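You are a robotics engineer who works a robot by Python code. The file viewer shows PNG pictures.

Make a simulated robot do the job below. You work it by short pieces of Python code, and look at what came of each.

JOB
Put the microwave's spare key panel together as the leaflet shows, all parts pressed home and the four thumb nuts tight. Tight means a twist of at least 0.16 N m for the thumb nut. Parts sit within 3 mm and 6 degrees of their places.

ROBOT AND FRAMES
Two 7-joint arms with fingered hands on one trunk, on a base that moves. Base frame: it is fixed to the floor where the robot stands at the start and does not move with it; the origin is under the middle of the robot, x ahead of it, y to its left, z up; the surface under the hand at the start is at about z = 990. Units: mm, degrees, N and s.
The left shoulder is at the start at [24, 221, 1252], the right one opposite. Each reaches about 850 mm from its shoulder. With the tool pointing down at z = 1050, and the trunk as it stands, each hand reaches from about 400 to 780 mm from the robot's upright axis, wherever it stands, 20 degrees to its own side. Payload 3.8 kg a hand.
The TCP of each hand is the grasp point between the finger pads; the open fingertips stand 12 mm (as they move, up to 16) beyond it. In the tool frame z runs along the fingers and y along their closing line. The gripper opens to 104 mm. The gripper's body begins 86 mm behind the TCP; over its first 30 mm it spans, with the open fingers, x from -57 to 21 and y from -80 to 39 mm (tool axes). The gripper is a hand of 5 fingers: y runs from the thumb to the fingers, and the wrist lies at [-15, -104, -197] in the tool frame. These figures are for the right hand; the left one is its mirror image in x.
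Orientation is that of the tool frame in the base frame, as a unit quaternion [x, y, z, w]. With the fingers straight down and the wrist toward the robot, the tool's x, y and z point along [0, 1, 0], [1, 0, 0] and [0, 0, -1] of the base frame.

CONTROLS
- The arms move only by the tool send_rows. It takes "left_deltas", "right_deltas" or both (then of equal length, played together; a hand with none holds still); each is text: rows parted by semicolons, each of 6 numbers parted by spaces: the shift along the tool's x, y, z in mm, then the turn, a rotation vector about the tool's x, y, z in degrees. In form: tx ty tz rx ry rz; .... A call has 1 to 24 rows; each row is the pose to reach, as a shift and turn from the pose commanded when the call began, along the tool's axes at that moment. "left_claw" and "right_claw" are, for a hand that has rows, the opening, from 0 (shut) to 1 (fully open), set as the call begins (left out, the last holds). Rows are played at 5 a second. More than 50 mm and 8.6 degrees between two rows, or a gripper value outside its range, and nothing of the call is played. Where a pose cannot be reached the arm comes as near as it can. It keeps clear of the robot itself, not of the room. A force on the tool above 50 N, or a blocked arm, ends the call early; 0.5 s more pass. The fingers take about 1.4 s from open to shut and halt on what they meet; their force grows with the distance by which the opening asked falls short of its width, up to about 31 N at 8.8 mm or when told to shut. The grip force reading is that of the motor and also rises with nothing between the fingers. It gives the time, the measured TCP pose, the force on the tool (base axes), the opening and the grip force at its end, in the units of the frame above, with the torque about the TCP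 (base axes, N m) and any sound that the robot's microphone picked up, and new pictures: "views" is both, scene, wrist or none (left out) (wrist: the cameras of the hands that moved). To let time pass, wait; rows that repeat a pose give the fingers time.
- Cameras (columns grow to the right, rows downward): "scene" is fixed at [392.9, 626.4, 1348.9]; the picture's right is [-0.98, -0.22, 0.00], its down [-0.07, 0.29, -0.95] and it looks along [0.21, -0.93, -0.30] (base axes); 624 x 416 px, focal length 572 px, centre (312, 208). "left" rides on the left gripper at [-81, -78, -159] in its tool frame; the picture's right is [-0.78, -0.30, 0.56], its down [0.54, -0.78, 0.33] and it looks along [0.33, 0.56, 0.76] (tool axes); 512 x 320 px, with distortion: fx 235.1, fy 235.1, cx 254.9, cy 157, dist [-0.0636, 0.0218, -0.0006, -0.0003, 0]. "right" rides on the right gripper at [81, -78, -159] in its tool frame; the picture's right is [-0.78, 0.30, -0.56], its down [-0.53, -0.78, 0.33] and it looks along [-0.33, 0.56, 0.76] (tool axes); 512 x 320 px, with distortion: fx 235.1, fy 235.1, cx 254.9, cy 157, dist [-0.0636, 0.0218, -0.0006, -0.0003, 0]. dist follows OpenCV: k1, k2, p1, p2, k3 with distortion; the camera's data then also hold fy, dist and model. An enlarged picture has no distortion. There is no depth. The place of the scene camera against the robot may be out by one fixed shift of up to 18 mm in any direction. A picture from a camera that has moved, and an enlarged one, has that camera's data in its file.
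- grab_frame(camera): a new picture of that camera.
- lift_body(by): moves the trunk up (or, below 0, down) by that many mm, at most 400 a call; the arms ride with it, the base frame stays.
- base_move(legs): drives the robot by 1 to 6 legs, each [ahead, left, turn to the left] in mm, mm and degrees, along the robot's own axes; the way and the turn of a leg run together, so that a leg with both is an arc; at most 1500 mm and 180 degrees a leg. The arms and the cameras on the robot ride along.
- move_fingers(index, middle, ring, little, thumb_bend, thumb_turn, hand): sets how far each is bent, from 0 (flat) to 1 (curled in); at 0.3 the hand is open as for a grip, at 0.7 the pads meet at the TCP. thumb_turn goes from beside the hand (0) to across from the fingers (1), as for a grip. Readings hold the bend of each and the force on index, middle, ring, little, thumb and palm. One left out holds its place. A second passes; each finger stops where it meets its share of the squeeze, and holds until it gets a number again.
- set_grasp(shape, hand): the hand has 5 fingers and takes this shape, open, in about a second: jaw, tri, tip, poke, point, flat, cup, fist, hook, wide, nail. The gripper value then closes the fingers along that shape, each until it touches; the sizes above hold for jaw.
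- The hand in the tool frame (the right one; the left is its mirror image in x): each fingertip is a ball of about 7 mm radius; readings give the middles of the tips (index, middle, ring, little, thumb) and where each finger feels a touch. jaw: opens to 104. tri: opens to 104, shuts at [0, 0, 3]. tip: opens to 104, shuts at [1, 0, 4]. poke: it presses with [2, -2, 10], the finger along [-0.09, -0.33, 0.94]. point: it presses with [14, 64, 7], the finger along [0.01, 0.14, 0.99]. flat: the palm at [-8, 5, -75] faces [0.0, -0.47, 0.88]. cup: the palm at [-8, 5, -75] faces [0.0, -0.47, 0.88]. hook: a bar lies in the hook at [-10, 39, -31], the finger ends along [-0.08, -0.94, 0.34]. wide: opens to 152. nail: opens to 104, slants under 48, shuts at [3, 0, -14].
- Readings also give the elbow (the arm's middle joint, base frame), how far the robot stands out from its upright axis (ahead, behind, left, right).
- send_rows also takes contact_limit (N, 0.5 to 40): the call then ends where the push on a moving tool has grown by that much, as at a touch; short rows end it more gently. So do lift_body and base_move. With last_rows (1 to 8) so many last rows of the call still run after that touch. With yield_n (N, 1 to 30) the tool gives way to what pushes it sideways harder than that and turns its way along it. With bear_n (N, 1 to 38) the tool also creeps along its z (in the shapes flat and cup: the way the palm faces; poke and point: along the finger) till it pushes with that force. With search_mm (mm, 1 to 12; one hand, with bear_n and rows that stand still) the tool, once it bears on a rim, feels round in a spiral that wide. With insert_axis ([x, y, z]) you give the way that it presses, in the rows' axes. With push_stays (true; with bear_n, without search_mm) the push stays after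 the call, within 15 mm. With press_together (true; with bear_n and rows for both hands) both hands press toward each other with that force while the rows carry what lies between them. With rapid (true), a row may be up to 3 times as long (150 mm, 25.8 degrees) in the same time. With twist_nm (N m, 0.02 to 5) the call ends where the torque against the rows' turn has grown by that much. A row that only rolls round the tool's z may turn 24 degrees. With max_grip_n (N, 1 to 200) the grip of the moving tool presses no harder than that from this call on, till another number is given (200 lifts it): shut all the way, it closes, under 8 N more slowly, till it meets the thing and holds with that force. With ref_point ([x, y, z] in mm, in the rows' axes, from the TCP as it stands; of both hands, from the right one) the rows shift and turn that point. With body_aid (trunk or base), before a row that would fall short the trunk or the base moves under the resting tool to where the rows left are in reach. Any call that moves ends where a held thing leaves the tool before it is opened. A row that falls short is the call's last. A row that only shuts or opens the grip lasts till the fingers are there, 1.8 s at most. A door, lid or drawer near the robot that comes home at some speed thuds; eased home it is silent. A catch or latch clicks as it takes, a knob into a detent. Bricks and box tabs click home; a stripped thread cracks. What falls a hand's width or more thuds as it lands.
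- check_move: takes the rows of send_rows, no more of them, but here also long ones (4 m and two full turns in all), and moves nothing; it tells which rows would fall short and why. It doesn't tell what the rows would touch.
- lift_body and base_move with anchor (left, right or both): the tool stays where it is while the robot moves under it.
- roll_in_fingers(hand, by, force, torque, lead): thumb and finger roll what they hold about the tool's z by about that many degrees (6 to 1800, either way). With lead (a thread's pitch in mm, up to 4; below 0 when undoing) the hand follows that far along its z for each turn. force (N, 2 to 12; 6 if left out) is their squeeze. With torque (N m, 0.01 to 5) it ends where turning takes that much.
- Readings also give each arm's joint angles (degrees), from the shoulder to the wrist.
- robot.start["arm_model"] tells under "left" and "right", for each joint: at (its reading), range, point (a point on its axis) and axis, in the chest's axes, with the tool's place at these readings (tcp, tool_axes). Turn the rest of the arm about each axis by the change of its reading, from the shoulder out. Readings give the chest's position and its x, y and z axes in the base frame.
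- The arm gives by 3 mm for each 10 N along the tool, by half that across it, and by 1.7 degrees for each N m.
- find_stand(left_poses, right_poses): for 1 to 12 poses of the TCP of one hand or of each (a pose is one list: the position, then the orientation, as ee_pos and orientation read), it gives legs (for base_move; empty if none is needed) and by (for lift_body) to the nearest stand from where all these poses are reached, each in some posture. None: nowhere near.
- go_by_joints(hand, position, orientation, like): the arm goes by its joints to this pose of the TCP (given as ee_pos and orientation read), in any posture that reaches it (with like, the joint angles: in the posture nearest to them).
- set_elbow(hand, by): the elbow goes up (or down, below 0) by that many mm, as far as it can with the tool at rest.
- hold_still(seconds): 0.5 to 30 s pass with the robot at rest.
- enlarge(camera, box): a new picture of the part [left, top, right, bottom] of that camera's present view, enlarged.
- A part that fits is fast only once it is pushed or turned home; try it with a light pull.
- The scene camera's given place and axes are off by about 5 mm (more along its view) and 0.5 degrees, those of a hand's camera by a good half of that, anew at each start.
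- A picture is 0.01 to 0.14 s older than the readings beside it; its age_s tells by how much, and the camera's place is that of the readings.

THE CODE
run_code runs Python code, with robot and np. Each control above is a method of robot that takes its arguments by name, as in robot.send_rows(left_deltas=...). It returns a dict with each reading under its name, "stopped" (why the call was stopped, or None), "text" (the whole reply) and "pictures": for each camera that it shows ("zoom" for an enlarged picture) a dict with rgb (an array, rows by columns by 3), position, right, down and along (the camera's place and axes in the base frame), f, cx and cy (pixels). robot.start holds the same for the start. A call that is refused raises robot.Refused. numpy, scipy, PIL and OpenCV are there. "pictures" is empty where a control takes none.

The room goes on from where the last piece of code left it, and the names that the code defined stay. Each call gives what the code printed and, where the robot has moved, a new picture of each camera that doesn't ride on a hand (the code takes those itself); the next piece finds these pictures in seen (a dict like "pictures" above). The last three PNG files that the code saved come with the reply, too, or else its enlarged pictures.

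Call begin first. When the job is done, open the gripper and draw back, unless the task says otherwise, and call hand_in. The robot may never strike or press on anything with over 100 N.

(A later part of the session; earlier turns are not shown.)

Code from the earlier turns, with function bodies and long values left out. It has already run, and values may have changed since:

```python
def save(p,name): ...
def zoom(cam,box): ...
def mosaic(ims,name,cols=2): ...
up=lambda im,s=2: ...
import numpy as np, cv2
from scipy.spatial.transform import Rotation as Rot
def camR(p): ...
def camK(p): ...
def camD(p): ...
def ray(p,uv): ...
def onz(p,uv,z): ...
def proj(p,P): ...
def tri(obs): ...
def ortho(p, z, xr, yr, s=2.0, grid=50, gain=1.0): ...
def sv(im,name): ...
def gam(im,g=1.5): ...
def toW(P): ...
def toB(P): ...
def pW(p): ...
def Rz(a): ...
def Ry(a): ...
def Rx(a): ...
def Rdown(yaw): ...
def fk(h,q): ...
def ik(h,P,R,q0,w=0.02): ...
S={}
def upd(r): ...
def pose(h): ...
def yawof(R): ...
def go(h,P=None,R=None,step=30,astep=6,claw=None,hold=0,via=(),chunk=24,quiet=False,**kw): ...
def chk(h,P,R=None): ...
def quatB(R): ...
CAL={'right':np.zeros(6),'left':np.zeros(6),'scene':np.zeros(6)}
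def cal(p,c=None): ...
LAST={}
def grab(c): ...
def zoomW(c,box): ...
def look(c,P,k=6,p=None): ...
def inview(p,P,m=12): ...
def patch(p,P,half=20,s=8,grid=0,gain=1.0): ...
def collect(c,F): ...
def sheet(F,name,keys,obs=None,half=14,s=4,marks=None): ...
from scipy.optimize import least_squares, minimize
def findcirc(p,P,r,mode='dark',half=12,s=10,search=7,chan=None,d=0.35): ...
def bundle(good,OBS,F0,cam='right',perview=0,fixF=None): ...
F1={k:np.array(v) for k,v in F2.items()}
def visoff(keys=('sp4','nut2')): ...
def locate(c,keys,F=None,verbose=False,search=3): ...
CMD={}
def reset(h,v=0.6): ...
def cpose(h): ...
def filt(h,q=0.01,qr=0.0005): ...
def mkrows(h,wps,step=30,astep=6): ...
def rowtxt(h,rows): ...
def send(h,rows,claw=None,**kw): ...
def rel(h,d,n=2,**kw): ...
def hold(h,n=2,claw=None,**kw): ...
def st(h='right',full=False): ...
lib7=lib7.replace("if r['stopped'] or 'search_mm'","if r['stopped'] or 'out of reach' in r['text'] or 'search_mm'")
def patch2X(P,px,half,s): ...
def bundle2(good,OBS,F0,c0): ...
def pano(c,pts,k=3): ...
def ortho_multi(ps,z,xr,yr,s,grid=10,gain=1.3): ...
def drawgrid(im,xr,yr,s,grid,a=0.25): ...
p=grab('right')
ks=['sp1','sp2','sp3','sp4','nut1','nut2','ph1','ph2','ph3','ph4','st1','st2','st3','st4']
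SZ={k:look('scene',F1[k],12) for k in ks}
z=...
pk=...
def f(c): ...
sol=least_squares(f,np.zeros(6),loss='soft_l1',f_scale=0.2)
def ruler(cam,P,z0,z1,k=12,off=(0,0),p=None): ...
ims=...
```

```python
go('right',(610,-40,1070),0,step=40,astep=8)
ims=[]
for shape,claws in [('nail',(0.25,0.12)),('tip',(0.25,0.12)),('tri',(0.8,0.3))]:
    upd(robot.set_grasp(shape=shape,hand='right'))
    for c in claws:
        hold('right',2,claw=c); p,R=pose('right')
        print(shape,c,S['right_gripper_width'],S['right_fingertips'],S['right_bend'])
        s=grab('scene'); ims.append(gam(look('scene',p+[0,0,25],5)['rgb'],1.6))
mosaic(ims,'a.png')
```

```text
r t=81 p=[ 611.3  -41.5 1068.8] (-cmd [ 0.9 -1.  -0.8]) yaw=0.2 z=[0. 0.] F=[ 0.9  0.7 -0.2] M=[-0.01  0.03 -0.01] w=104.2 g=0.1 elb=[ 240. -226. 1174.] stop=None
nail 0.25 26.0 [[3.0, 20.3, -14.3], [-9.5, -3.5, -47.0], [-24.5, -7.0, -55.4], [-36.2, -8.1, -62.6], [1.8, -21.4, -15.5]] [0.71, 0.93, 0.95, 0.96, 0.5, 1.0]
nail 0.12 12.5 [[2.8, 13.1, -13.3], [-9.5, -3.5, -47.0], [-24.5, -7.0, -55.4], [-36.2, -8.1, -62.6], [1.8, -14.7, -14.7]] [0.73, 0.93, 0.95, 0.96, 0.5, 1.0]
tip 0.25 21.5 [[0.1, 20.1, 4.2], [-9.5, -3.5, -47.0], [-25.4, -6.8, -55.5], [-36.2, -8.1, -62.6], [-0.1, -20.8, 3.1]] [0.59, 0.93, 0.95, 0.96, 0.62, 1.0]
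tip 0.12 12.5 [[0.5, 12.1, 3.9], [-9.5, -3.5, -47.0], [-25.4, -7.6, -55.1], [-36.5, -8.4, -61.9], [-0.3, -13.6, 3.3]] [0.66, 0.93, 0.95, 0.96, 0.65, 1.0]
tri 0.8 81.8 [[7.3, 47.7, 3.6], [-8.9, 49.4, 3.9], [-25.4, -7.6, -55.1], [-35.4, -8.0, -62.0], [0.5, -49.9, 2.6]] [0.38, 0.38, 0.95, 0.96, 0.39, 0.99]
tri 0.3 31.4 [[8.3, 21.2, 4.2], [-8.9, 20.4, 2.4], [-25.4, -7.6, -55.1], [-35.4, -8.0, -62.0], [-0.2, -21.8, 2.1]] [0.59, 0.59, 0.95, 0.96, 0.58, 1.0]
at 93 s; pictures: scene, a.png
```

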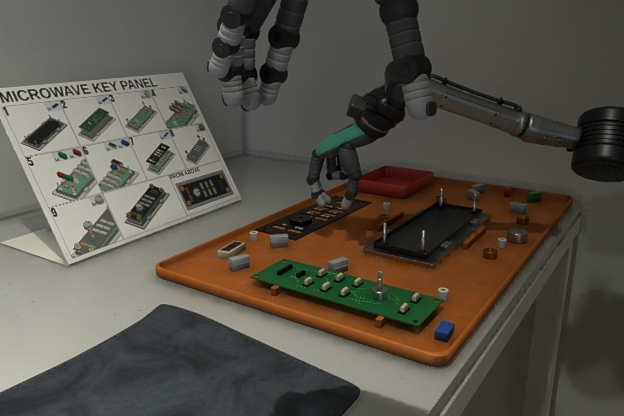

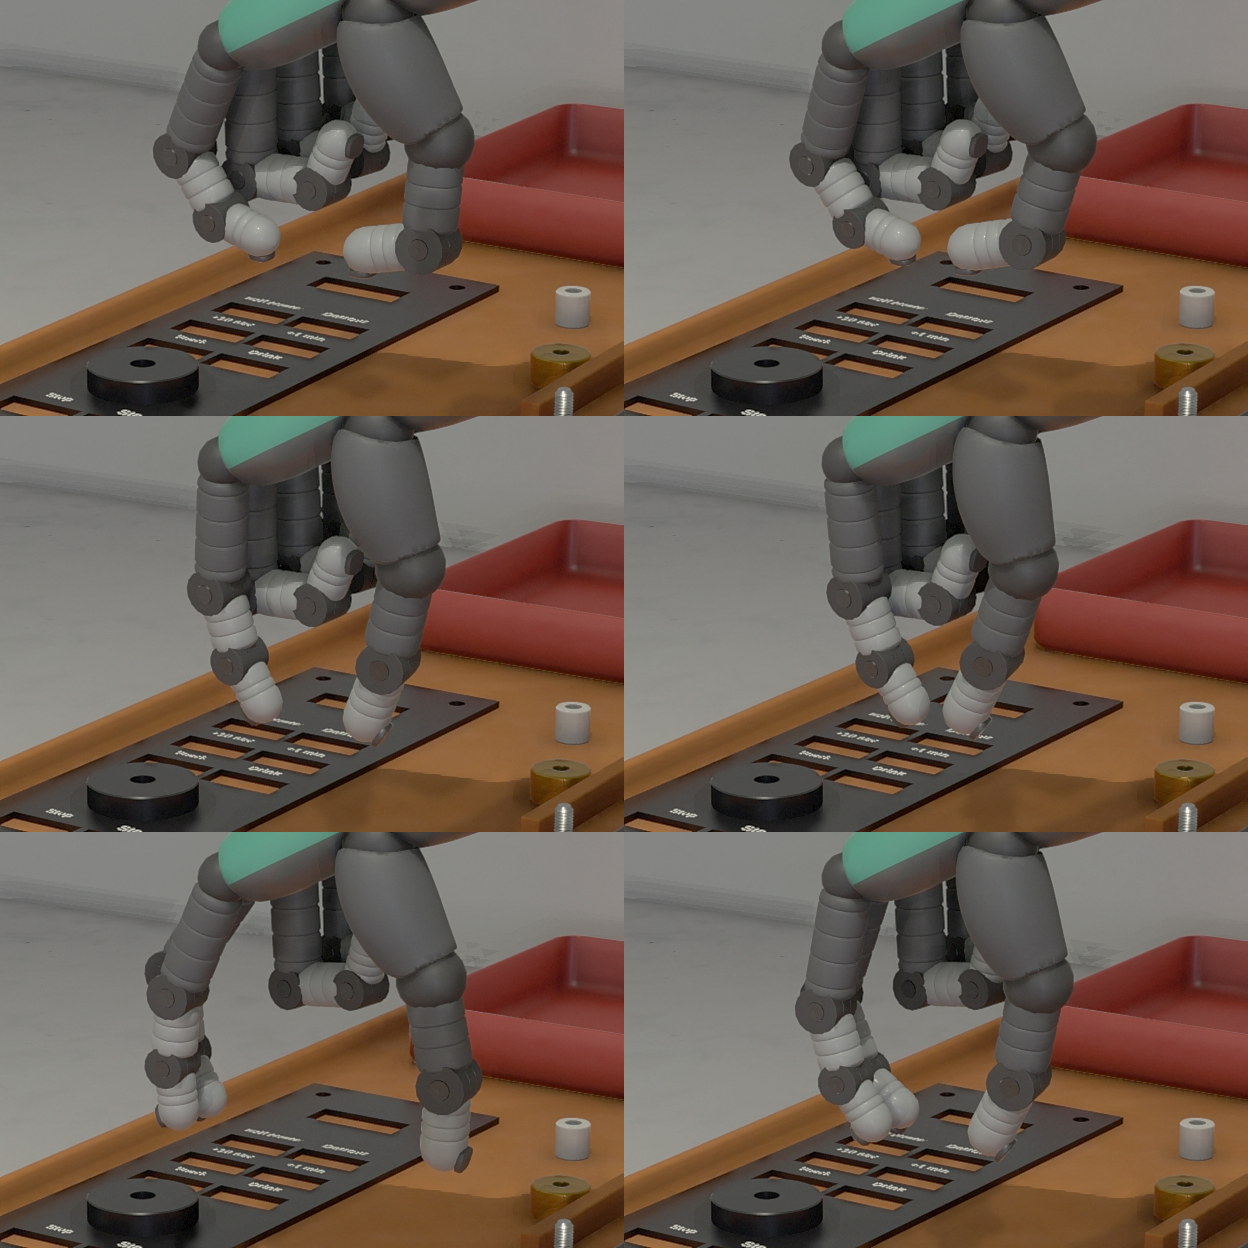

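```python
upd(robot.set_grasp(shape='tip',hand='right'))
go('right',(610,-40,1020),0,claw=0.12,hold=4)
r=go('right',(610,-40,1000),None,step=1.0,contact_limit=2); st('right',True)
p,R=pose('right'); s=grab('scene'); sv(ruler('scene',p,990,1010,10),'a.png')
hold('right',3); st('right',True)
go('right',(610,-40,1060),None)
```

```text
r t=96 p=[ 610.3  -38.7 1021.9] (-cmd [0.2 1.1 1.6]) yaw=-0.3 z=[-0.1 -0.1] F=[-0.3 -0.2 -0.2] M=[ 0.01 -0.01  0.01] w=15.2 g=0.1 elb=[ 236. -226. 1157.] stop=None
r t=100 p=[ 608.9  -39.2 1006.6] (-cmd [0. 0. 0.]) yaw=-0.3 z=[-0.1 -0.1] F=[0.7 0.4 0.3] M=[ 0.01 -0.01 -0.02] w=11.1 g=0.2 elb=[ 232. -228. 1149.] stop=stopped in row 17 (right hand): the force on the tool changed by as much as was asked; the commanded pose now lies on the row's line, as far along as the tool got
   | stopped in row 17 (right hand): the force on the tool changed by as much as was asked; the commanded pose now lies on the row's line, as far along as the tool got
r t=100 p=[ 608.9  -39.2 1006.6] (-cmd [0. 0. 0.]) yaw=-0.3 z=[-0.1 -0.1] F=[0.7 0.4 0.3] M=[ 0.01 -0.01 -0.02] w=11.1 g=0.2 elb=[ 232. -228. 1149.] stop=stopped in row 17 (right hand): the force on the tool changed by as much as was asked; the commanded pose now lies on the row's line, as far along as the tool got
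   q=[68.0, 21.4, -56.1, 69.2, 36.8, -73.0, 38.3] ff=[0.3, 0.0, 0.0, 0.0, 0.4, 0.2] tips=[[0.8, 12.8, 3.8], [-9.2, -4.2, -45.5], [-25.4, -7.6, -55.1], [-36.2, -8.9, -62.0], [0.5, -13.8, 2.6]]
   | stopped in row 17 (right hand): the force on the tool changed by as much as was asked; the commanded pose now lies on the row's line, as far along as the tool got
r t=101 p=[ 608.9  -39.1 1006.5] (-cmd [ 0.   0.1 -0. ]) yaw=-0.3 z=[-0.1 -0.1] F=[-0.4 -0.   2. ] M=[ 0.03  0.   -0.02] w=12.1 g=0.0 elb=[ 232. -228. 1149.] stop=None
   q=[68.0, 21.4, -56.1, 69.2, 36.8, -73.0, 38.3] ff=[0.1, 0.0, 0.1, 0.0, 0.8, 0.1] tips=[[0.8, 12.8, 4.1], [-9.2, -4.2, -45.5], [-25.4, -7.6, -55.1], [-36.2, -8.9, -62.0], [0.4, -15.0, 3.0]]
r t=102 p=[ 610.9  -38.2 1062.9] (-cmd [0.6 1.1 1.9]) yaw=-0.3 z=[0. 0.] F=[ 0.3 -0.5 -0.2] M=[ 0.01 -0.02 -0.01] w=12.0 g=0.0 elb=[ 241. -225. 1172.] stop=None
at 102 s; pictures: scene, a.png
```

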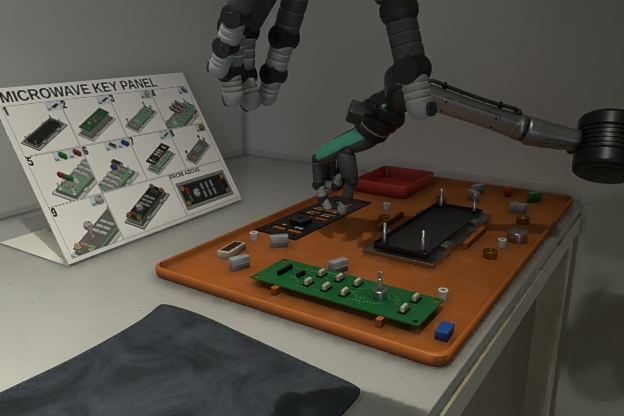

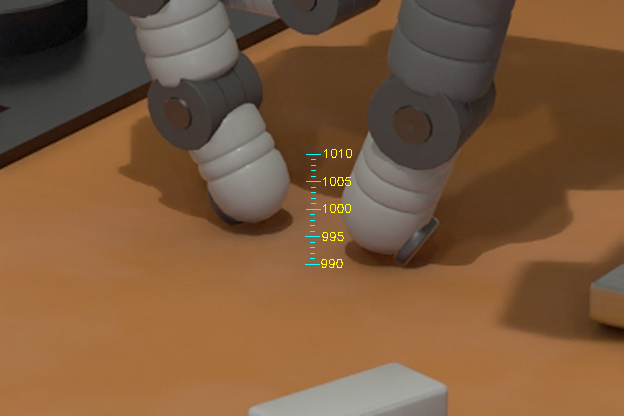

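```python
lib7=lib7.replace("    if r['stopped'] or 'out of reach'","""    if r['stopped'] and "row's line" in r['stopped'] and not any(k in kw for k in ('search_mm','yield_n','bear_n','last_rows')):
        pts=[(p0,R0_)]+rows; best=None
        import re
        i=int(re.search(r'row (\\d+)',r['stopped']).group(1))
        for j in range(max(1,i-4),min(i,len(rows))+1):
            a_,b_=pts[j-1][0],pts[j][0]; d=b_-a_; t=np.clip((p-a_)@d/max(d@d,1e-9),0,1) if d@d>1e-6 else 1
            e=np.linalg.norm(a_+t*d-p)
            if best is None or e<best[0]: best=(e,a_+t*d,pts[j][1],d)
        c['p']=best[1]; dn=np.abs(best[3])/max(np.linalg.norm(best[3]),1e-6); c['v']=c['v']+0.6*dn**2
        if Rot.from_matrix(R0_.T@rows[-1][1]).magnitude()>0.005: c['R']=R.copy(); c['vr']=0.02
    elif r['stopped'] or 'out of reach'""")
open('lib7.py','w').write(lib7); _C=dict(CMD); exec(lib7); CMD.update(_C)
go('right',(560,20,1110),40,step=40,astep=8)
upd(robot.set_grasp(shape='tri',hand='right'))
print(chk('right',(492,123.9,1008.5),90.26))
go('right',(492,123.9,1090),90.26,step=30,astep=7,claw=1.0,hold=2); st('right',True)
go('right',(492,123.9,1030),None,step=20,hold=2)
p=grab('right'); s=grab('scene')
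mosaic([up(p['rgb'])],'a.png',1); sv(up(gam(look('scene',(492,124,1015),4)['rgb'],1.4)),'b.png')
```

```text
r t=104 p=[ 558.4   20.9 1111.2] (-cmd [-1.   0.6  0.8]) yaw=40.5 z=[ 0.1 -0. ] F=[0.3 0.  0.8] M=[0.   0.   0.03] w=12.0 g=0.0 elb=[ 242. -231. 1181.] stop=None
every row is in reach
right fingertips at the last pose, as now bent (base frame): [[516.0, 0.0, 1006.0], [532.0, -9.0, 1005.0], [525.0, -74.0, 1063.0], [535.0, -79.0, 1070.0], [484.0, -114.0, 1006.0]]
r t=107 p=[ 490.6  123.5 1089.2] (-cmd [-0.9 -0.3 -0.5]) yaw=90.6 z=[0. 0.] F=[ 1.7  1.3 -0.1] M=[-0.01 -0.    0.  ] w=98.1 g=0.1 elb=[ 255. -163. 1178.] stop=None
r t=107 p=[ 490.6  123.5 1089.2] (-cmd [-0.9 -0.3 -0.5]) yaw=90.6 z=[0. 0.] F=[ 1.7  1.3 -0.1] M=[-0.01 -0.    0.  ] w=98.1 g=0.1 elb=[ 255. -163. 1178.] stop=None
   q=[75.0, 8.0, -49.4, 62.0, 81.9, -86.8, -45.7] ff=[0.0, 0.1, 0.1, 0.0, 0.1, 0.0] tips=[[8.8, 59.2, 3.3], [-8.4, 58.7, 4.5], [-25.4, -7.6, -55.1], [-36.2, -8.9, -62.0], [0.2, -59.0, 0.9]]
r t=108 p=[ 491.3  122.7 1030.8] (-cmd [-0.5 -0.9  0.6]) yaw=90.4 z=[0. 0.] F=[ 0.   0.  -0.2] M=[ 0.01 -0.01 -0.01] w=98.1 g=0.2 elb=[ 244. -164. 1149.] stop=None
at 109 s; pictures: scene, a.png, b.png
```

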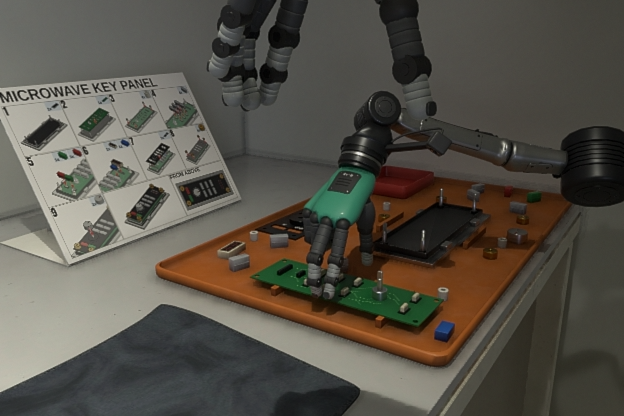

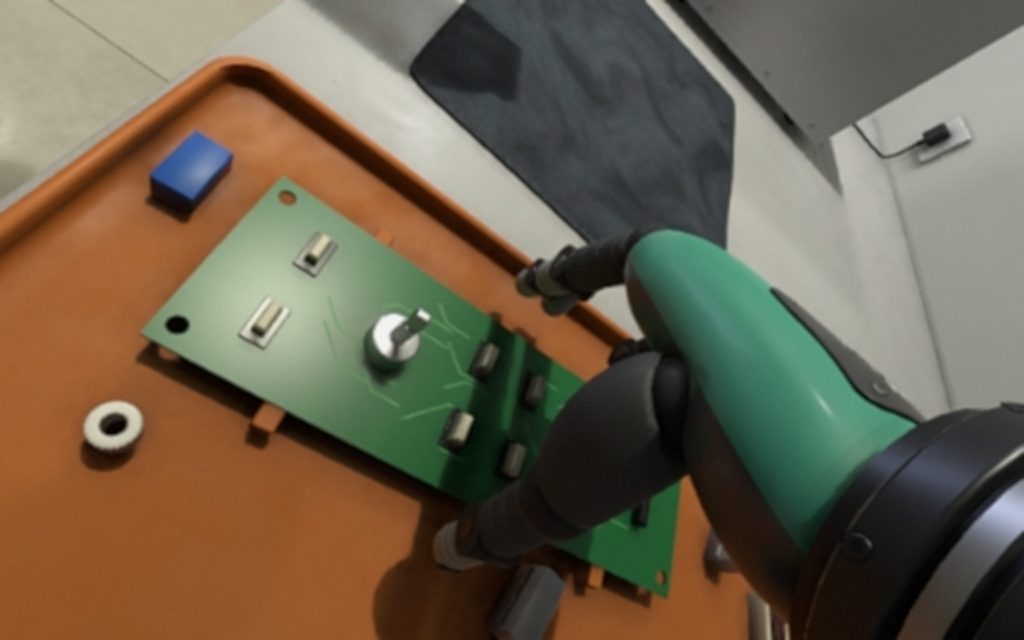

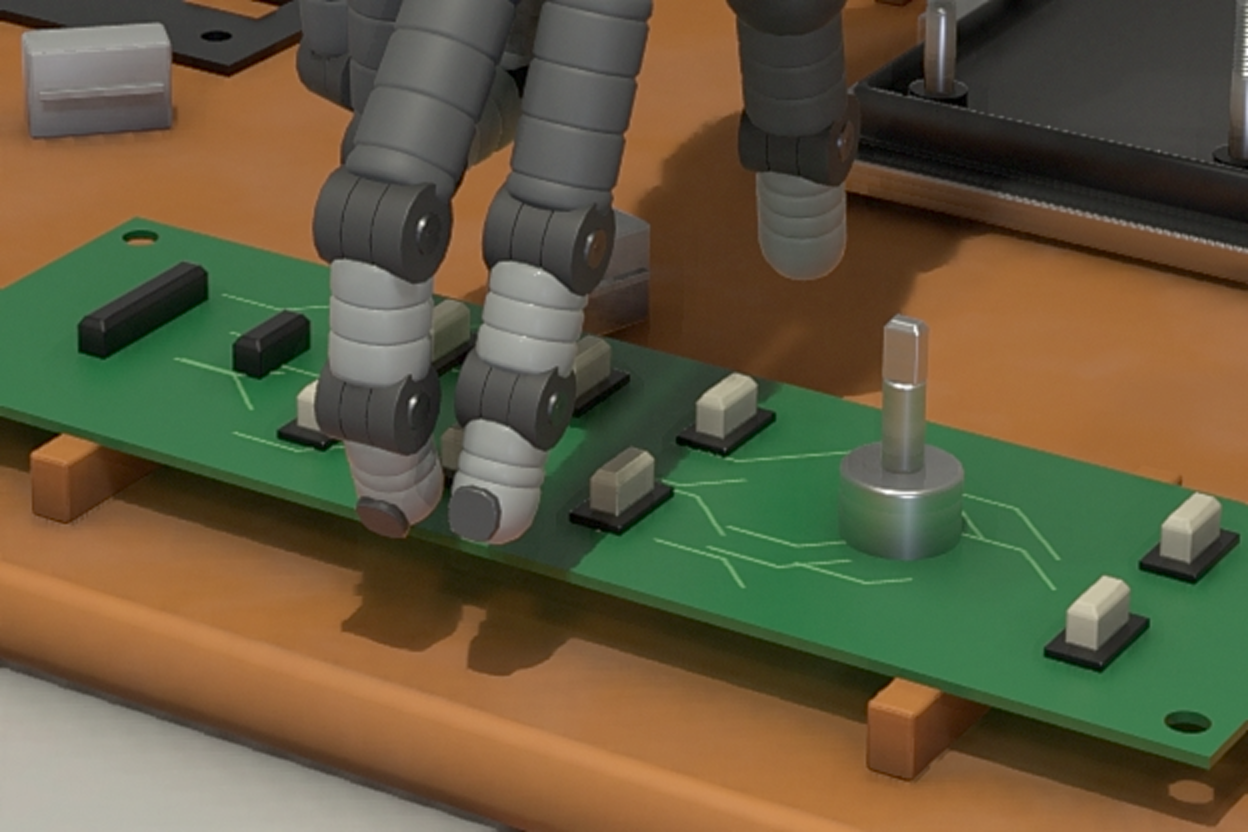

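```python
go('right',(492,123.9,1008.3),None,step=4,contact_limit=4,hold=2)
hold('right',3,claw=0.88); st('right',True)
hold('right',8,claw=0.6,max_grip_n=15); st('right',True)
s=grab('scene'); a=gam(look('scene',(492,124,1015),4)['rgb'],1.4)
go('right',(492,123.9,1030),None,step=4,hold=2); st('right',True)
s=grab('scene'); b=gam(look('scene',(492,124,1025),2.5)['rgb'],1.4)
p=grab('right'); mosaic([a,b,p['rgb']],'a.png')
```

```text
r t=112 p=[ 494.1  123.7 1007.8] (-cmd [ 1.6 -0.1 -0.4]) yaw=90.4 z=[0. 0.] F=[-0.3  0.4  0.1] M=[-0.05  0.02 -0.02] w=98.1 g=0.1 elb=[ 242. -165. 1143.] stop=None
r t=114 p=[ 494.1  123.6 1008.1] (-cmd [ 1.3 -0.2 -0.1]) yaw=90.4 z=[0. 0.] F=[-0.4 -0.   0.1] M=[ 0.   -0.01  0.  ] w=91.9 g=0.1 elb=[ 242. -165. 1143.] stop=None
   q=[67.9, 8.7, -52.3, 60.9, 80.0, -80.1, -50.7] ff=[0.1, 0.0, 0.1, 0.0, 0.0, 0.1] tips=[[9.0, 51.9, 4.1], [-8.7, 53.3, 3.5], [-24.5, -6.8, -56.7], [-36.2, -8.9, -62.0], [-0.6, -50.9, 4.7]]
r t=116 p=[ 494.1  123.6 1007.8] (-cmd [ 1.1 -0.1 -0.3]) yaw=90.4 z=[0. 0.] F=[-0.3 -0.1  0.1] M=[ 0.03 -0.02  0.02] w=71.1 g=14.8 elb=[ 242. -165. 1143.] stop=None
   q=[67.9, 8.7, -52.3, 60.9, 80.0, -80.1, -50.7] ff=[11.3, 2.0, 0.0, 0.0, 13.4, 0.0] tips=[[9.9, 42.8, 4.4], [-7.8, 37.2, 2.3], [-24.7, -5.1, -65.1], [-37.0, -5.8, -70.2], [-0.3, -42.8, 3.4]]
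r t=118 p=[ 490.4  123.3 1030.8] (-cmd [-1.4 -0.5  0.7]) yaw=90.4 z=[0. 0.] F=[-0.1  1.  -1.3] M=[0.   0.02 0.02] w=69.4 g=15.3 elb=[ 245. -165. 1155.] stop=None
r t=118 p=[ 490.4  123.3 1030.8] (-cmd [-1.4 -0.5  0.7]) yaw=90.4 z=[0. 0.] F=[-0.1  1.  -1.3] M=[0.   0.02 0.02] w=69.4 g=15.3 elb=[ 245. -165. 1155.] stop=None
   q=[69.5, 8.8, -51.6, 62.1, 80.3, -81.9, -48.9] ff=[11.3, 1.9, 0.0, 0.0, 13.3, 0.0] tips=[[8.7, 43.6, 3.5], [-9.2, 37.5, 2.5], [-25.0, -4.5, -66.3], [-37.0, -5.8, -70.2], [0.9, -42.5, 4.4]]
at 118 s; pictures: scene, a.png
```

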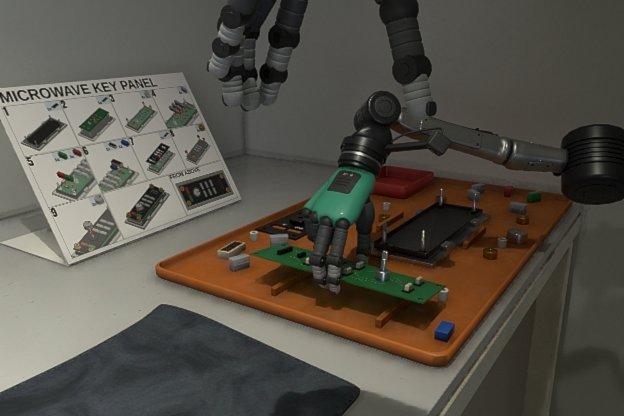

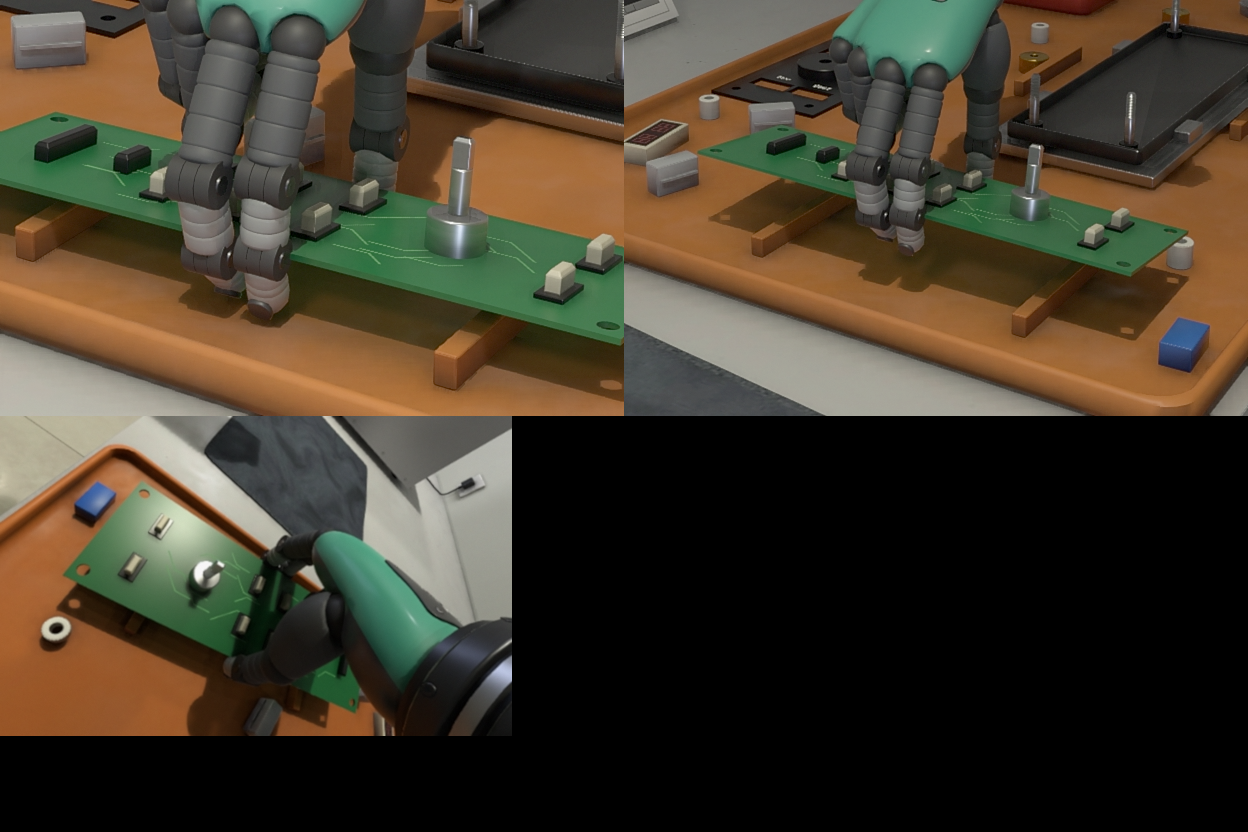

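```python
go('right',(492,123.9,1085),None,step=10)
go('right',(489.6,-169,1085),0.26,step=18,astep=5,hold=2); st('right',True)
go('right',(489.6,-169,1065),None,step=6,hold=2)
HB=np.array([[-120.85,-33,0],[-120.85,33,0],[120.85,-33,0],[120.85,33,0]])  # board frame; matches st1..st4 when placed
Rb=Rz(-90); Pb=np.array([489.6,-173,1066.])
p=grab('right'); s=grab('scene')
ims=[];HO=[]
for j,hh in enumerate(HB):
    X=Pb+Rb@hh
    for c,k in (('right',6),('scene',12)):
        if inview(LAST[c],X,3):
            z=look(c,X,k); HO.append((j,c,z)); im=patch(z,X,20,6,gain=1.4); cv2.putText(im,'%d %s'%(j,c),(2,12),0,0.45,(255,255,0),1); ims.append(im)
mosaic(ims,'a.png',4); sv(up(p['rgb']),'b.png')
```

```text
r t=119 p=[ 492.5  122.4 1086.7] (-cmd [ 0.4 -1.2  1.4]) yaw=90.4 z=[0. 0.] F=[-0.3 -0.4 -1. ] M=[-0.02 -0.02 -0.02] w=69.0 g=15.1 elb=[ 253. -164. 1180.] stop=None
r t=124 p=[ 490.2 -167.6 1084.6] (-cmd [ 0.3  0.6 -0.2]) yaw=-0.1 z=[-0.3  0.1] F=[ 0.4  1.5 -0.8] M=[-0.06 -0.02  0.01] w=70.5 g=15.1 elb=[ 141. -362. 1153.] stop=None
r t=124 p=[ 490.2 -167.6 1084.6] (-cmd [ 0.3  0.6 -0.2]) yaw=-0.1 z=[-0.3  0.1] F=[ 0.4  1.5 -0.8] M=[-0.06 -0.02  0.01] w=70.5 g=15.1 elb=[ 141. -362. 1153.] stop=None
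   q=[56.4, 51.8, -39.7, 106.5, 50.3, -85.4, 37.0] ff=[11.3, 1.4, 0.0, 0.0, 12.9, 0.1] tips=[[9.2, 43.0, 4.5], [-9.6, 36.7, 4.3], [-25.0, -4.5, -66.3], [-37.0, -5.8, -70.2], [1.2, -42.7, 3.8]]
r t=125 p=[ 488.1 -169.3 1065.4] (-cmd [-0.9 -0.2  0.3]) yaw=0.1 z=[-0.3  0.1] F=[ 0.1 -0.7 -0.9] M=[0.02 0.06 0.  ] w=69.4 g=15.0 elb=[ 133. -364. 1151.] stop=None
at 125 s; pictures: scene, a.png, b.png
```

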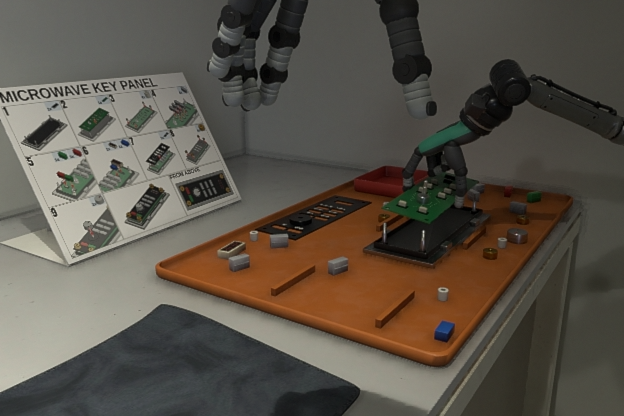

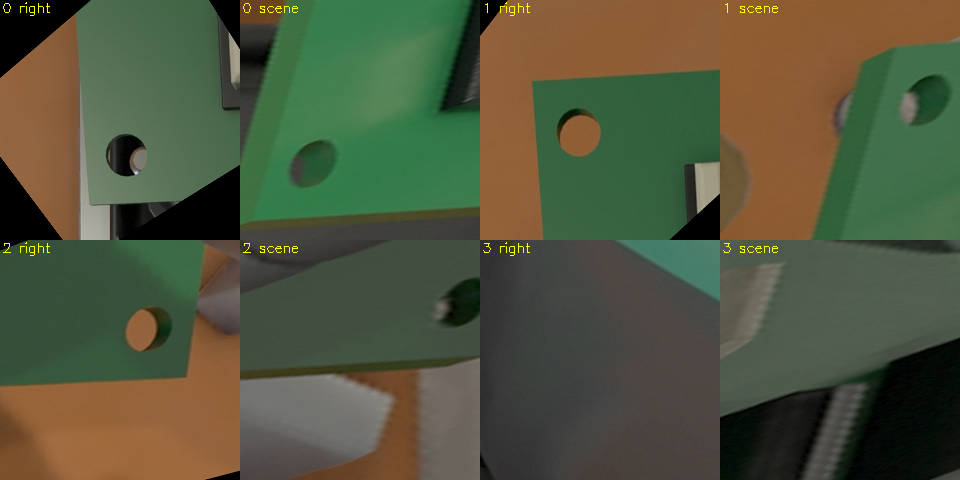

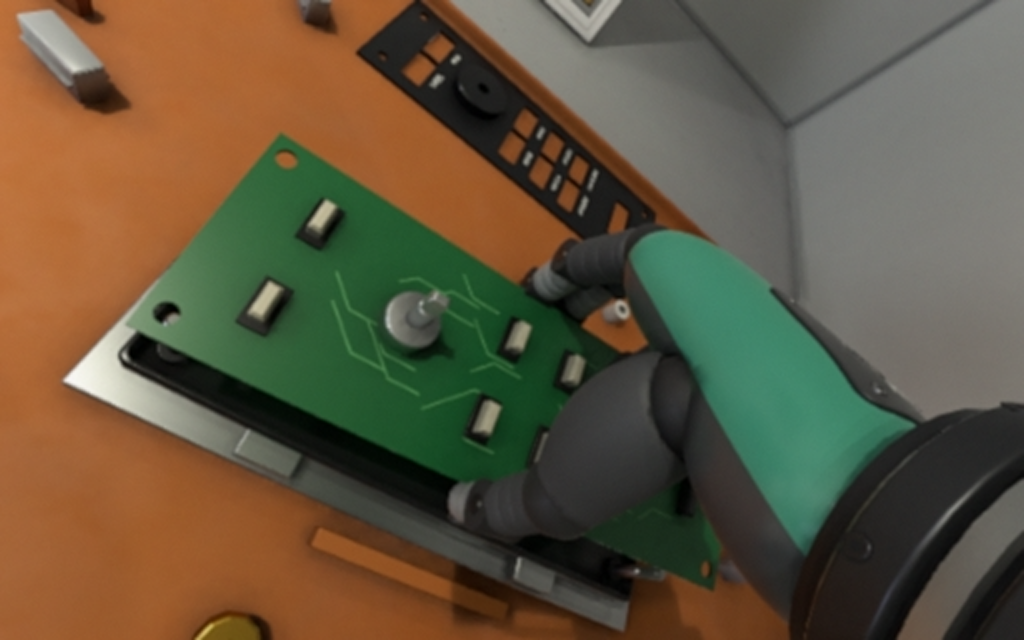

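```python
lib8=r'''
def fitpose(obs,P0,R0_,prior=(20,10)):
    # obs: (picture, model point, uv, weight); returns pose in W. The hand camera's reading may be off by 0.6 mm
    def f(x):
        R=Rot.from_rotvec(np.radians(x[3:6])).as_matrix()@R0_; P=P0+x[:3]; o=[]
        for z,m,uv,w in obs:
            X=P+R@np.array(m,float)+(x[6:9] if z['cam']=='scene' else 0)
            d=(X-z['position'])@z['along']; o.append((proj(z,X)[0]-uv)*d/z['f']*w/0.15)
        return np.concatenate(o+[x[:3]/prior[0],x[3:6]/prior[1],x[6:9]/0.6])
    s=least_squares(f,np.zeros(9),loss='soft_l1',f_scale=3); x=s.x
    sd=np.sqrt(np.diag(np.linalg.inv(s.jac.T@s.jac)))
    return P0+x[:3],Rot.from_rotvec(np.radians(x[3:6])).as_matrix()@R0_,x[6:9],s.fun[:2*len(obs)].reshape(-1,2)*0.15,sd
def patch2X(P,px,half,s): return np.array([P[0]+half-px[1]/s,P[1]+half-px[0]/s,P[2]])
def rv(R): return np.degrees(Rot.from_matrix(R).as_rotvec())
def camtool(p):
    # tool pose belonging to a hand picture, with the finer digits of the camera's axes
    return pose(p['cam'])
'''
open('lib8.py','w').write(lib8); exec(lib8)
pk={(0,'right'):(126,155),(0,'scene'):(73,163),(1,'right'):(99,132),(1,'scene'):(206,100),(2,'right'):(149,89),(2,'scene'):(222,62)}
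obs=[]
for j,c,z in HO:
    if (j,c) in pk: obs.append((z,HB[j],proj(z,patch2X(Pb+Rb@HB[j],pk[(j,c)],20,6))[0],1))
Pb1,Rb1,off,res,sd=fitpose(obs,Pb,Rb); print(Pb1,rv(Rb1@Rb.T),off,sd); print(res)
for hh in HB: print(Pb1+Rb1@hh)
```

```text
[ 488.84 -171.77 1070.18] [-1.61 -7.47  2.13] [ 0.58 -0.01  0.93] [0.1  0.09 0.15 0.05 0.19 0.04 0.23 0.54 0.22]
[[ 0.07 -0.05]
 [ 0.18  0.03]
 [ 0.02 -0.1 ]
 [-0.05  0.05]
 [-0.04  0.11]
 [-0.1  -0.03]]
[ 451.88  -52.34 1062.22]
[ 517.28  -49.77 1070.77]
[ 460.4  -293.78 1069.59]
[ 525.8  -291.21 1078.14]
at 125 s; pictures: none, as the robot has not moved
```

```python
def inhand(Pobj,Robj,h='right'):
    p,R=pose(h); return R.T@(Pobj-p),R.T@Robj
def toolfor(ih,Pobj,Robj):
    R=Robj@ih[1].T; return np.array(Pobj,float)-R@ih[0],R
def objnow(ih,h='right',cmd=False):
    p,R=cpose(h) if cmd else pose(h); return p+R@ih[0],R@ih[1]
IH=inhand(Pb1,Rb1); print(IH[0])
HC=np.array([489.57,-172.92,0]); RB=Rz(-90.0)
def measure_board(IH,r=3.35,chan='green',keys=None,show='a.png',half=10):
    Pb,Rb=objnow(IH); grab('right'); grab('scene'); obs=[]; ims=[]
    for j,hh in enumerate(HB):
        X=Pb+Rb@hh
        for c,k in (('right',6),('scene',14)):
            if keys and (j,c) not in keys: continue
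            if not inview(LAST[c],X,3): continue
            z=look(c,X,k); Y,rr,sc,uv=findcirc(z,X,r,'dark',chan=chan,search=4)
            im=gam(z['rgb'],1.4).copy(); cv2.drawMarker(im,(int(uv[0]),int(uv[1])),(0,255,255),cv2.MARKER_CROSS,8)
            a=np.linspace(0,6.3,24)
            for q in proj(z,Y+np.c_[rr*np.cos(a),rr*np.sin(a),0*a]): cv2.circle(im,(int(q[0]),int(q[1])),1,(255,255,0),-1)
            cv2.putText(im,'%d %s r%.2f s%.1f'%(j,c,rr,sc),(2,14),0,0.5,(255,255,0),1); ims.append(im)
            if sc>4: obs.append((z,hh,uv,1))
    mosaic(ims,show,2)
    return obs,Pb,Rb
P,R=toolfor(IH,HC+[0,0,1060],RB); go('right',P,R,step=4,astep=2,hold=2)
P,R=toolfor(IH,HC+[0,0,1053],RB); go('right',P,R,step=2,astep=2,hold=2)
obs,Pb,Rb=measure_board(IH,keys=[(0,'right'),(1,'right'),(2,'right'),(0,'scene'),(1,'scene'),(2,'scene')])
Pb1,Rb1,off,res,sd=fitpose(obs,Pb,Rb); print(Pb1,Pb1+off,rv(Rb1@RB.T),sd); print(res); print(inhand(Pb1,Rb1)[0])
```

```text
[-2.49  0.66 -4.79]
r t=127 p=[ 487.5 -171.3 1054. ] (-cmd [-0.6 -0.8 -1. ]) yaw=-1.7 z=[-7.6  1.9] F=[-1.1 -0.6 -1.2] M=[-0.01 -0.01  0.04] w=69.2 g=14.8 elb=[ 149. -352. 1147.] stop=None
r t=128 p=[ 488.8 -171.  1047.8] (-cmd [ 0.3 -0.5 -0.5]) yaw=-1.7 z=[-7.5  1.9] F=[-0.5 -0.7 -0.6] M=[-0.01  0.01  0.01] w=69.2 g=15.3 elb=[ 146. -353. 1144.] stop=None
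[ 491.31 -174.84 1053.11] [ 491.31 -174.84 1053.11] [0.26 0.42 0.45] [0.17 0.32 0.28 0.5  1.05 0.11 0.6  0.6  0.6 ]
[[ 0.  0.]
 [-0. -0.]
 [-0.  0.]]
[-3.63  1.92 -5.72]
at 128 s; pictures: scene, a.png
```

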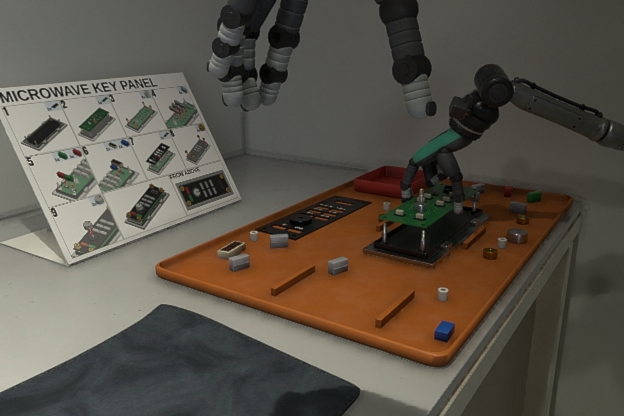

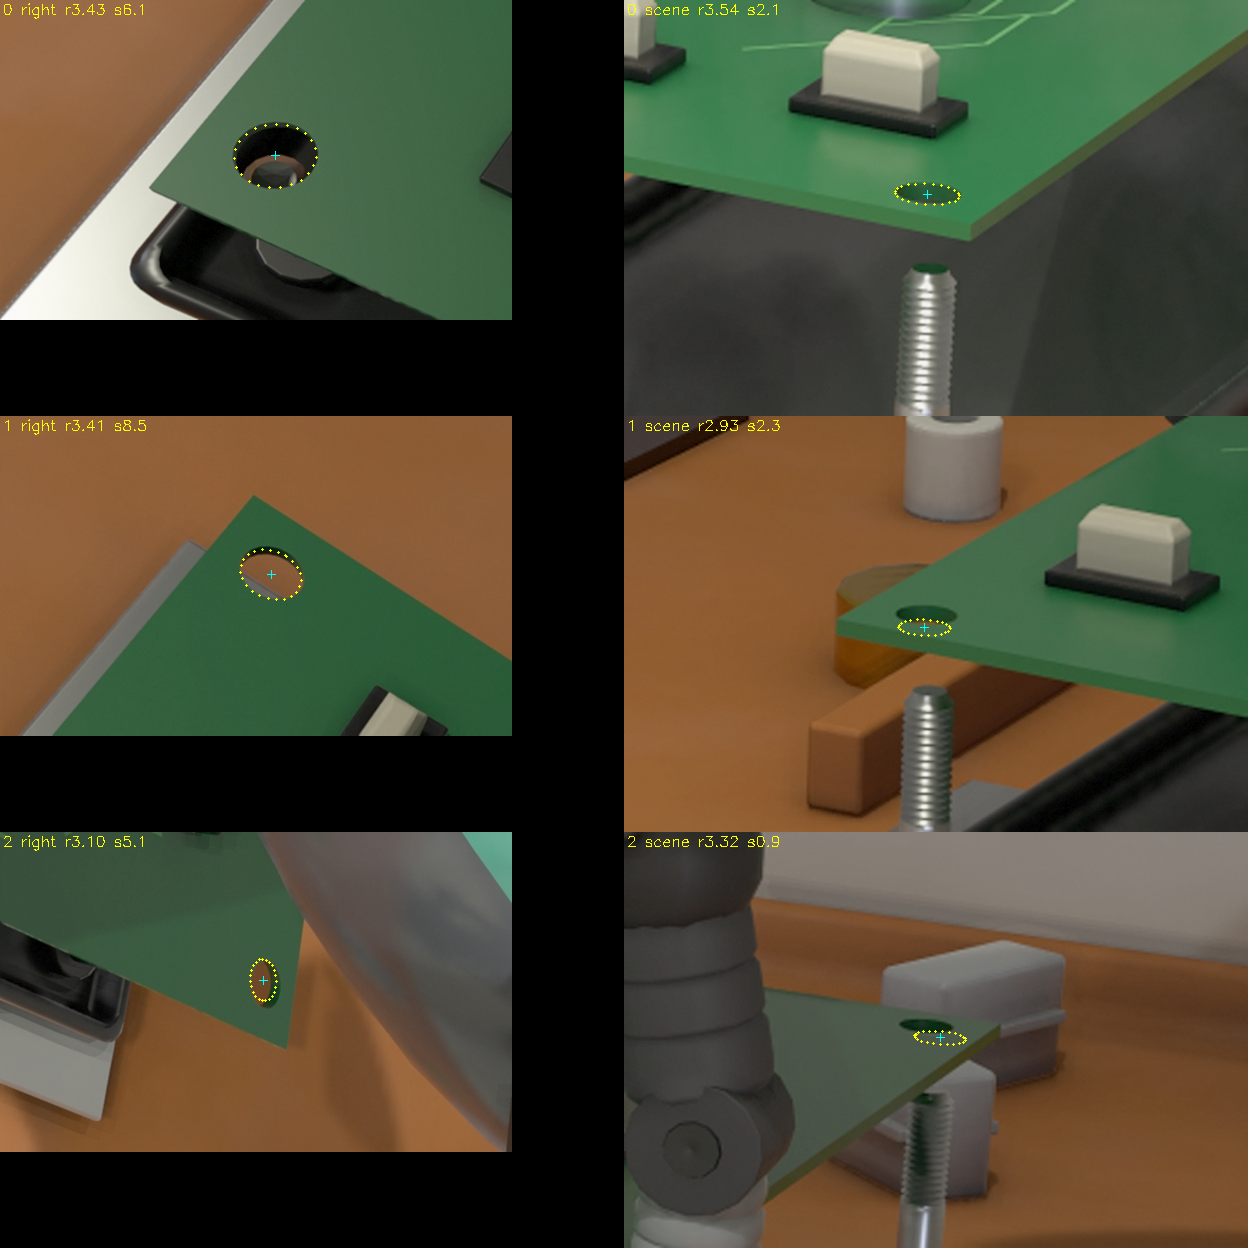

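```python
Pb,Rb=objnow(IH); grab('right'); grab('scene')
pk={(0,'right'):(275,155),(1,'right'):(271,157),(2,'right'):(265,151),(0,'scene'):(303,194),(1,'scene'):(302,198),(2,'scene'):(302,193)}
tips={0:(307,269),1:(305,275),2:(307,266)}
obs=[]
for (j,c),uv in pk.items():
    z=look(c,Pb+Rb@HB[j],6 if c=='right' else 14); obs.append((z,HB[j],np.array(uv,float),1))
    if c=='scene': print('stud resid px',proj(z,F1['st%d'%(j+1)])[0]-tips[j], z['f']/((F1['st1']-z['position'])@z['along']))
Pb1,Rb1,off,res,sd=fitpose(obs,Pb,Rb); print(Pb1,Pb1+off,rv(Rb1@RB.T),sd); print(res); print(inhand(Pb1,Rb1)[0])
z=look('right',F1['st1'],6); print(proj(z,F1['st1']))
for j,hh in enumerate(HB): print(Pb1+off+Rb1@hh-F1['st%d'%(j+1)])
```

```text
stud resid px [-1.69 -0.5 ] 9.006492775400273
stud resid px [ 0.69 -0.79] 9.006492775400273
stud resid px [ 0.5  -6.96] 9.006492775400273
[ 491.17 -174.58 1053.42] [ 491.35 -174.35 1053.8 ] [-0.12 -0.49  0.25] [0.09 0.09 0.16 0.05 0.18 0.04 0.23 0.53 0.23]
[[ 0.03 -0.09]
 [ 0.05 -0.08]
 [-0.08  0.15]
 [ 0.14  0.03]
 [ 0.05  0.05]
 [-0.18 -0.05]]
[-3.37  1.73 -6.  ]
[[259.16 159.88]]
[ 1.24 -1.48  8.06]
[ 1.38 -1.24  8.62]
[ 2.21 -1.65  8.6 ]
[ 2.3  -1.37  9.12]
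at 128 s; pictures: 587_zoom.png, 588_zoom.png, 589_zoom.png
```

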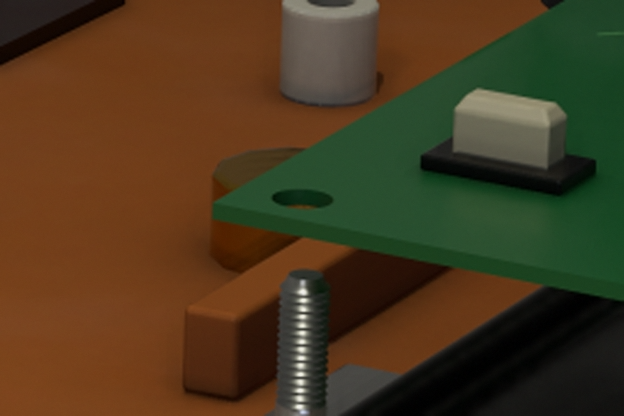

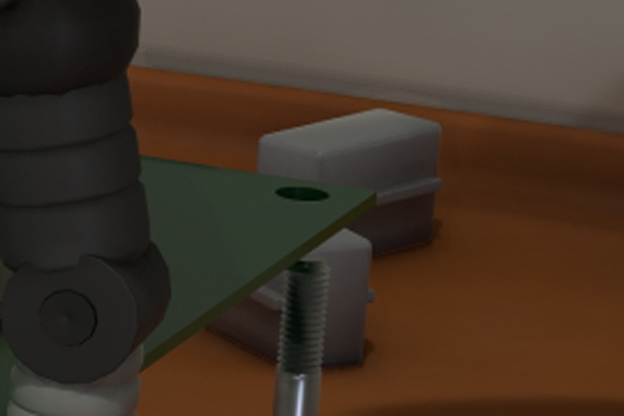

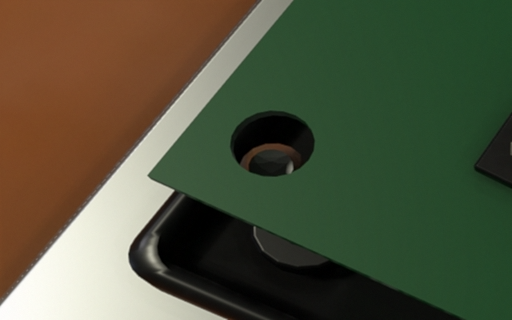

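```python
IH=inhand(Pb1,Rb1); IH=(IH[0]*0.75+0.25*np.array([-2.49,0.66,-4.79]),IH[1])
P,R=toolfor(IH,HC+[0,0,1049.5],RB); go('right',P,R,step=2,astep=2,hold=2)
P,R=toolfor(IH,HC+[0,0,1040],RB); go('right',P,R,step=1,contact_limit=2.5); st('right',True)
def boardviews(zb,name='a.png'):
    grab('right');grab('scene');ims=[]
    for j,c in [(0,'right'),(0,'scene'),(1,'right'),(1,'scene'),(2,'right'),(2,'scene')]:
        X=F1['st%d'%(j+1)].copy(); X[2]=zb; ims.append(gam(look(c,X,6 if c=='right' else 12)['rgb'],1.4))
    mosaic(ims,name)
boardviews(1044)
```

```text
r t=129 p=[ 486.9 -169.9 1044.6] (-cmd [-0.5 -0.3  0.3]) yaw=-1.8 z=[-8.1  2. ] F=[ 0.1 -1.5 -0.6] M=[ 0.    0.04 -0.03] w=69.2 g=15.3 elb=[ 146. -349. 1144.] stop=None
r t=132 p=[ 487.3 -168.7 1033.6] (-cmd [-0.1  0.6 -0.9]) yaw=-1.8 z=[-8.1  2. ] F=[ 1.3 -0.4 -1. ] M=[0.02 0.04 0.01] w=69.8 g=14.9 elb=[ 144. -351. 1144.] stop=None
r t=132 p=[ 487.3 -168.7 1033.6] (-cmd [-0.1  0.6 -0.9]) yaw=-1.8 z=[-8.1  2. ] F=[ 1.3 -0.4 -1. ] M=[0.02 0.04 0.01] w=69.8 g=14.9 elb=[ 144. -351. 1144.] stop=None
   q=[54.3, 49.1, -41.4, 100.3, 51.8, -86.1, 36.6] ff=[11.9, 1.3, 0.1, 0.1, 12.8, 0.1] tips=[[8.7, 42.1, 2.5], [-7.9, 36.4, 4.4], [-25.0, -4.5, -66.3], [-37.0, -5.8, -70.2], [-0.2, -42.8, 4.3]]
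at 132 s; pictures: scene, a.png
```

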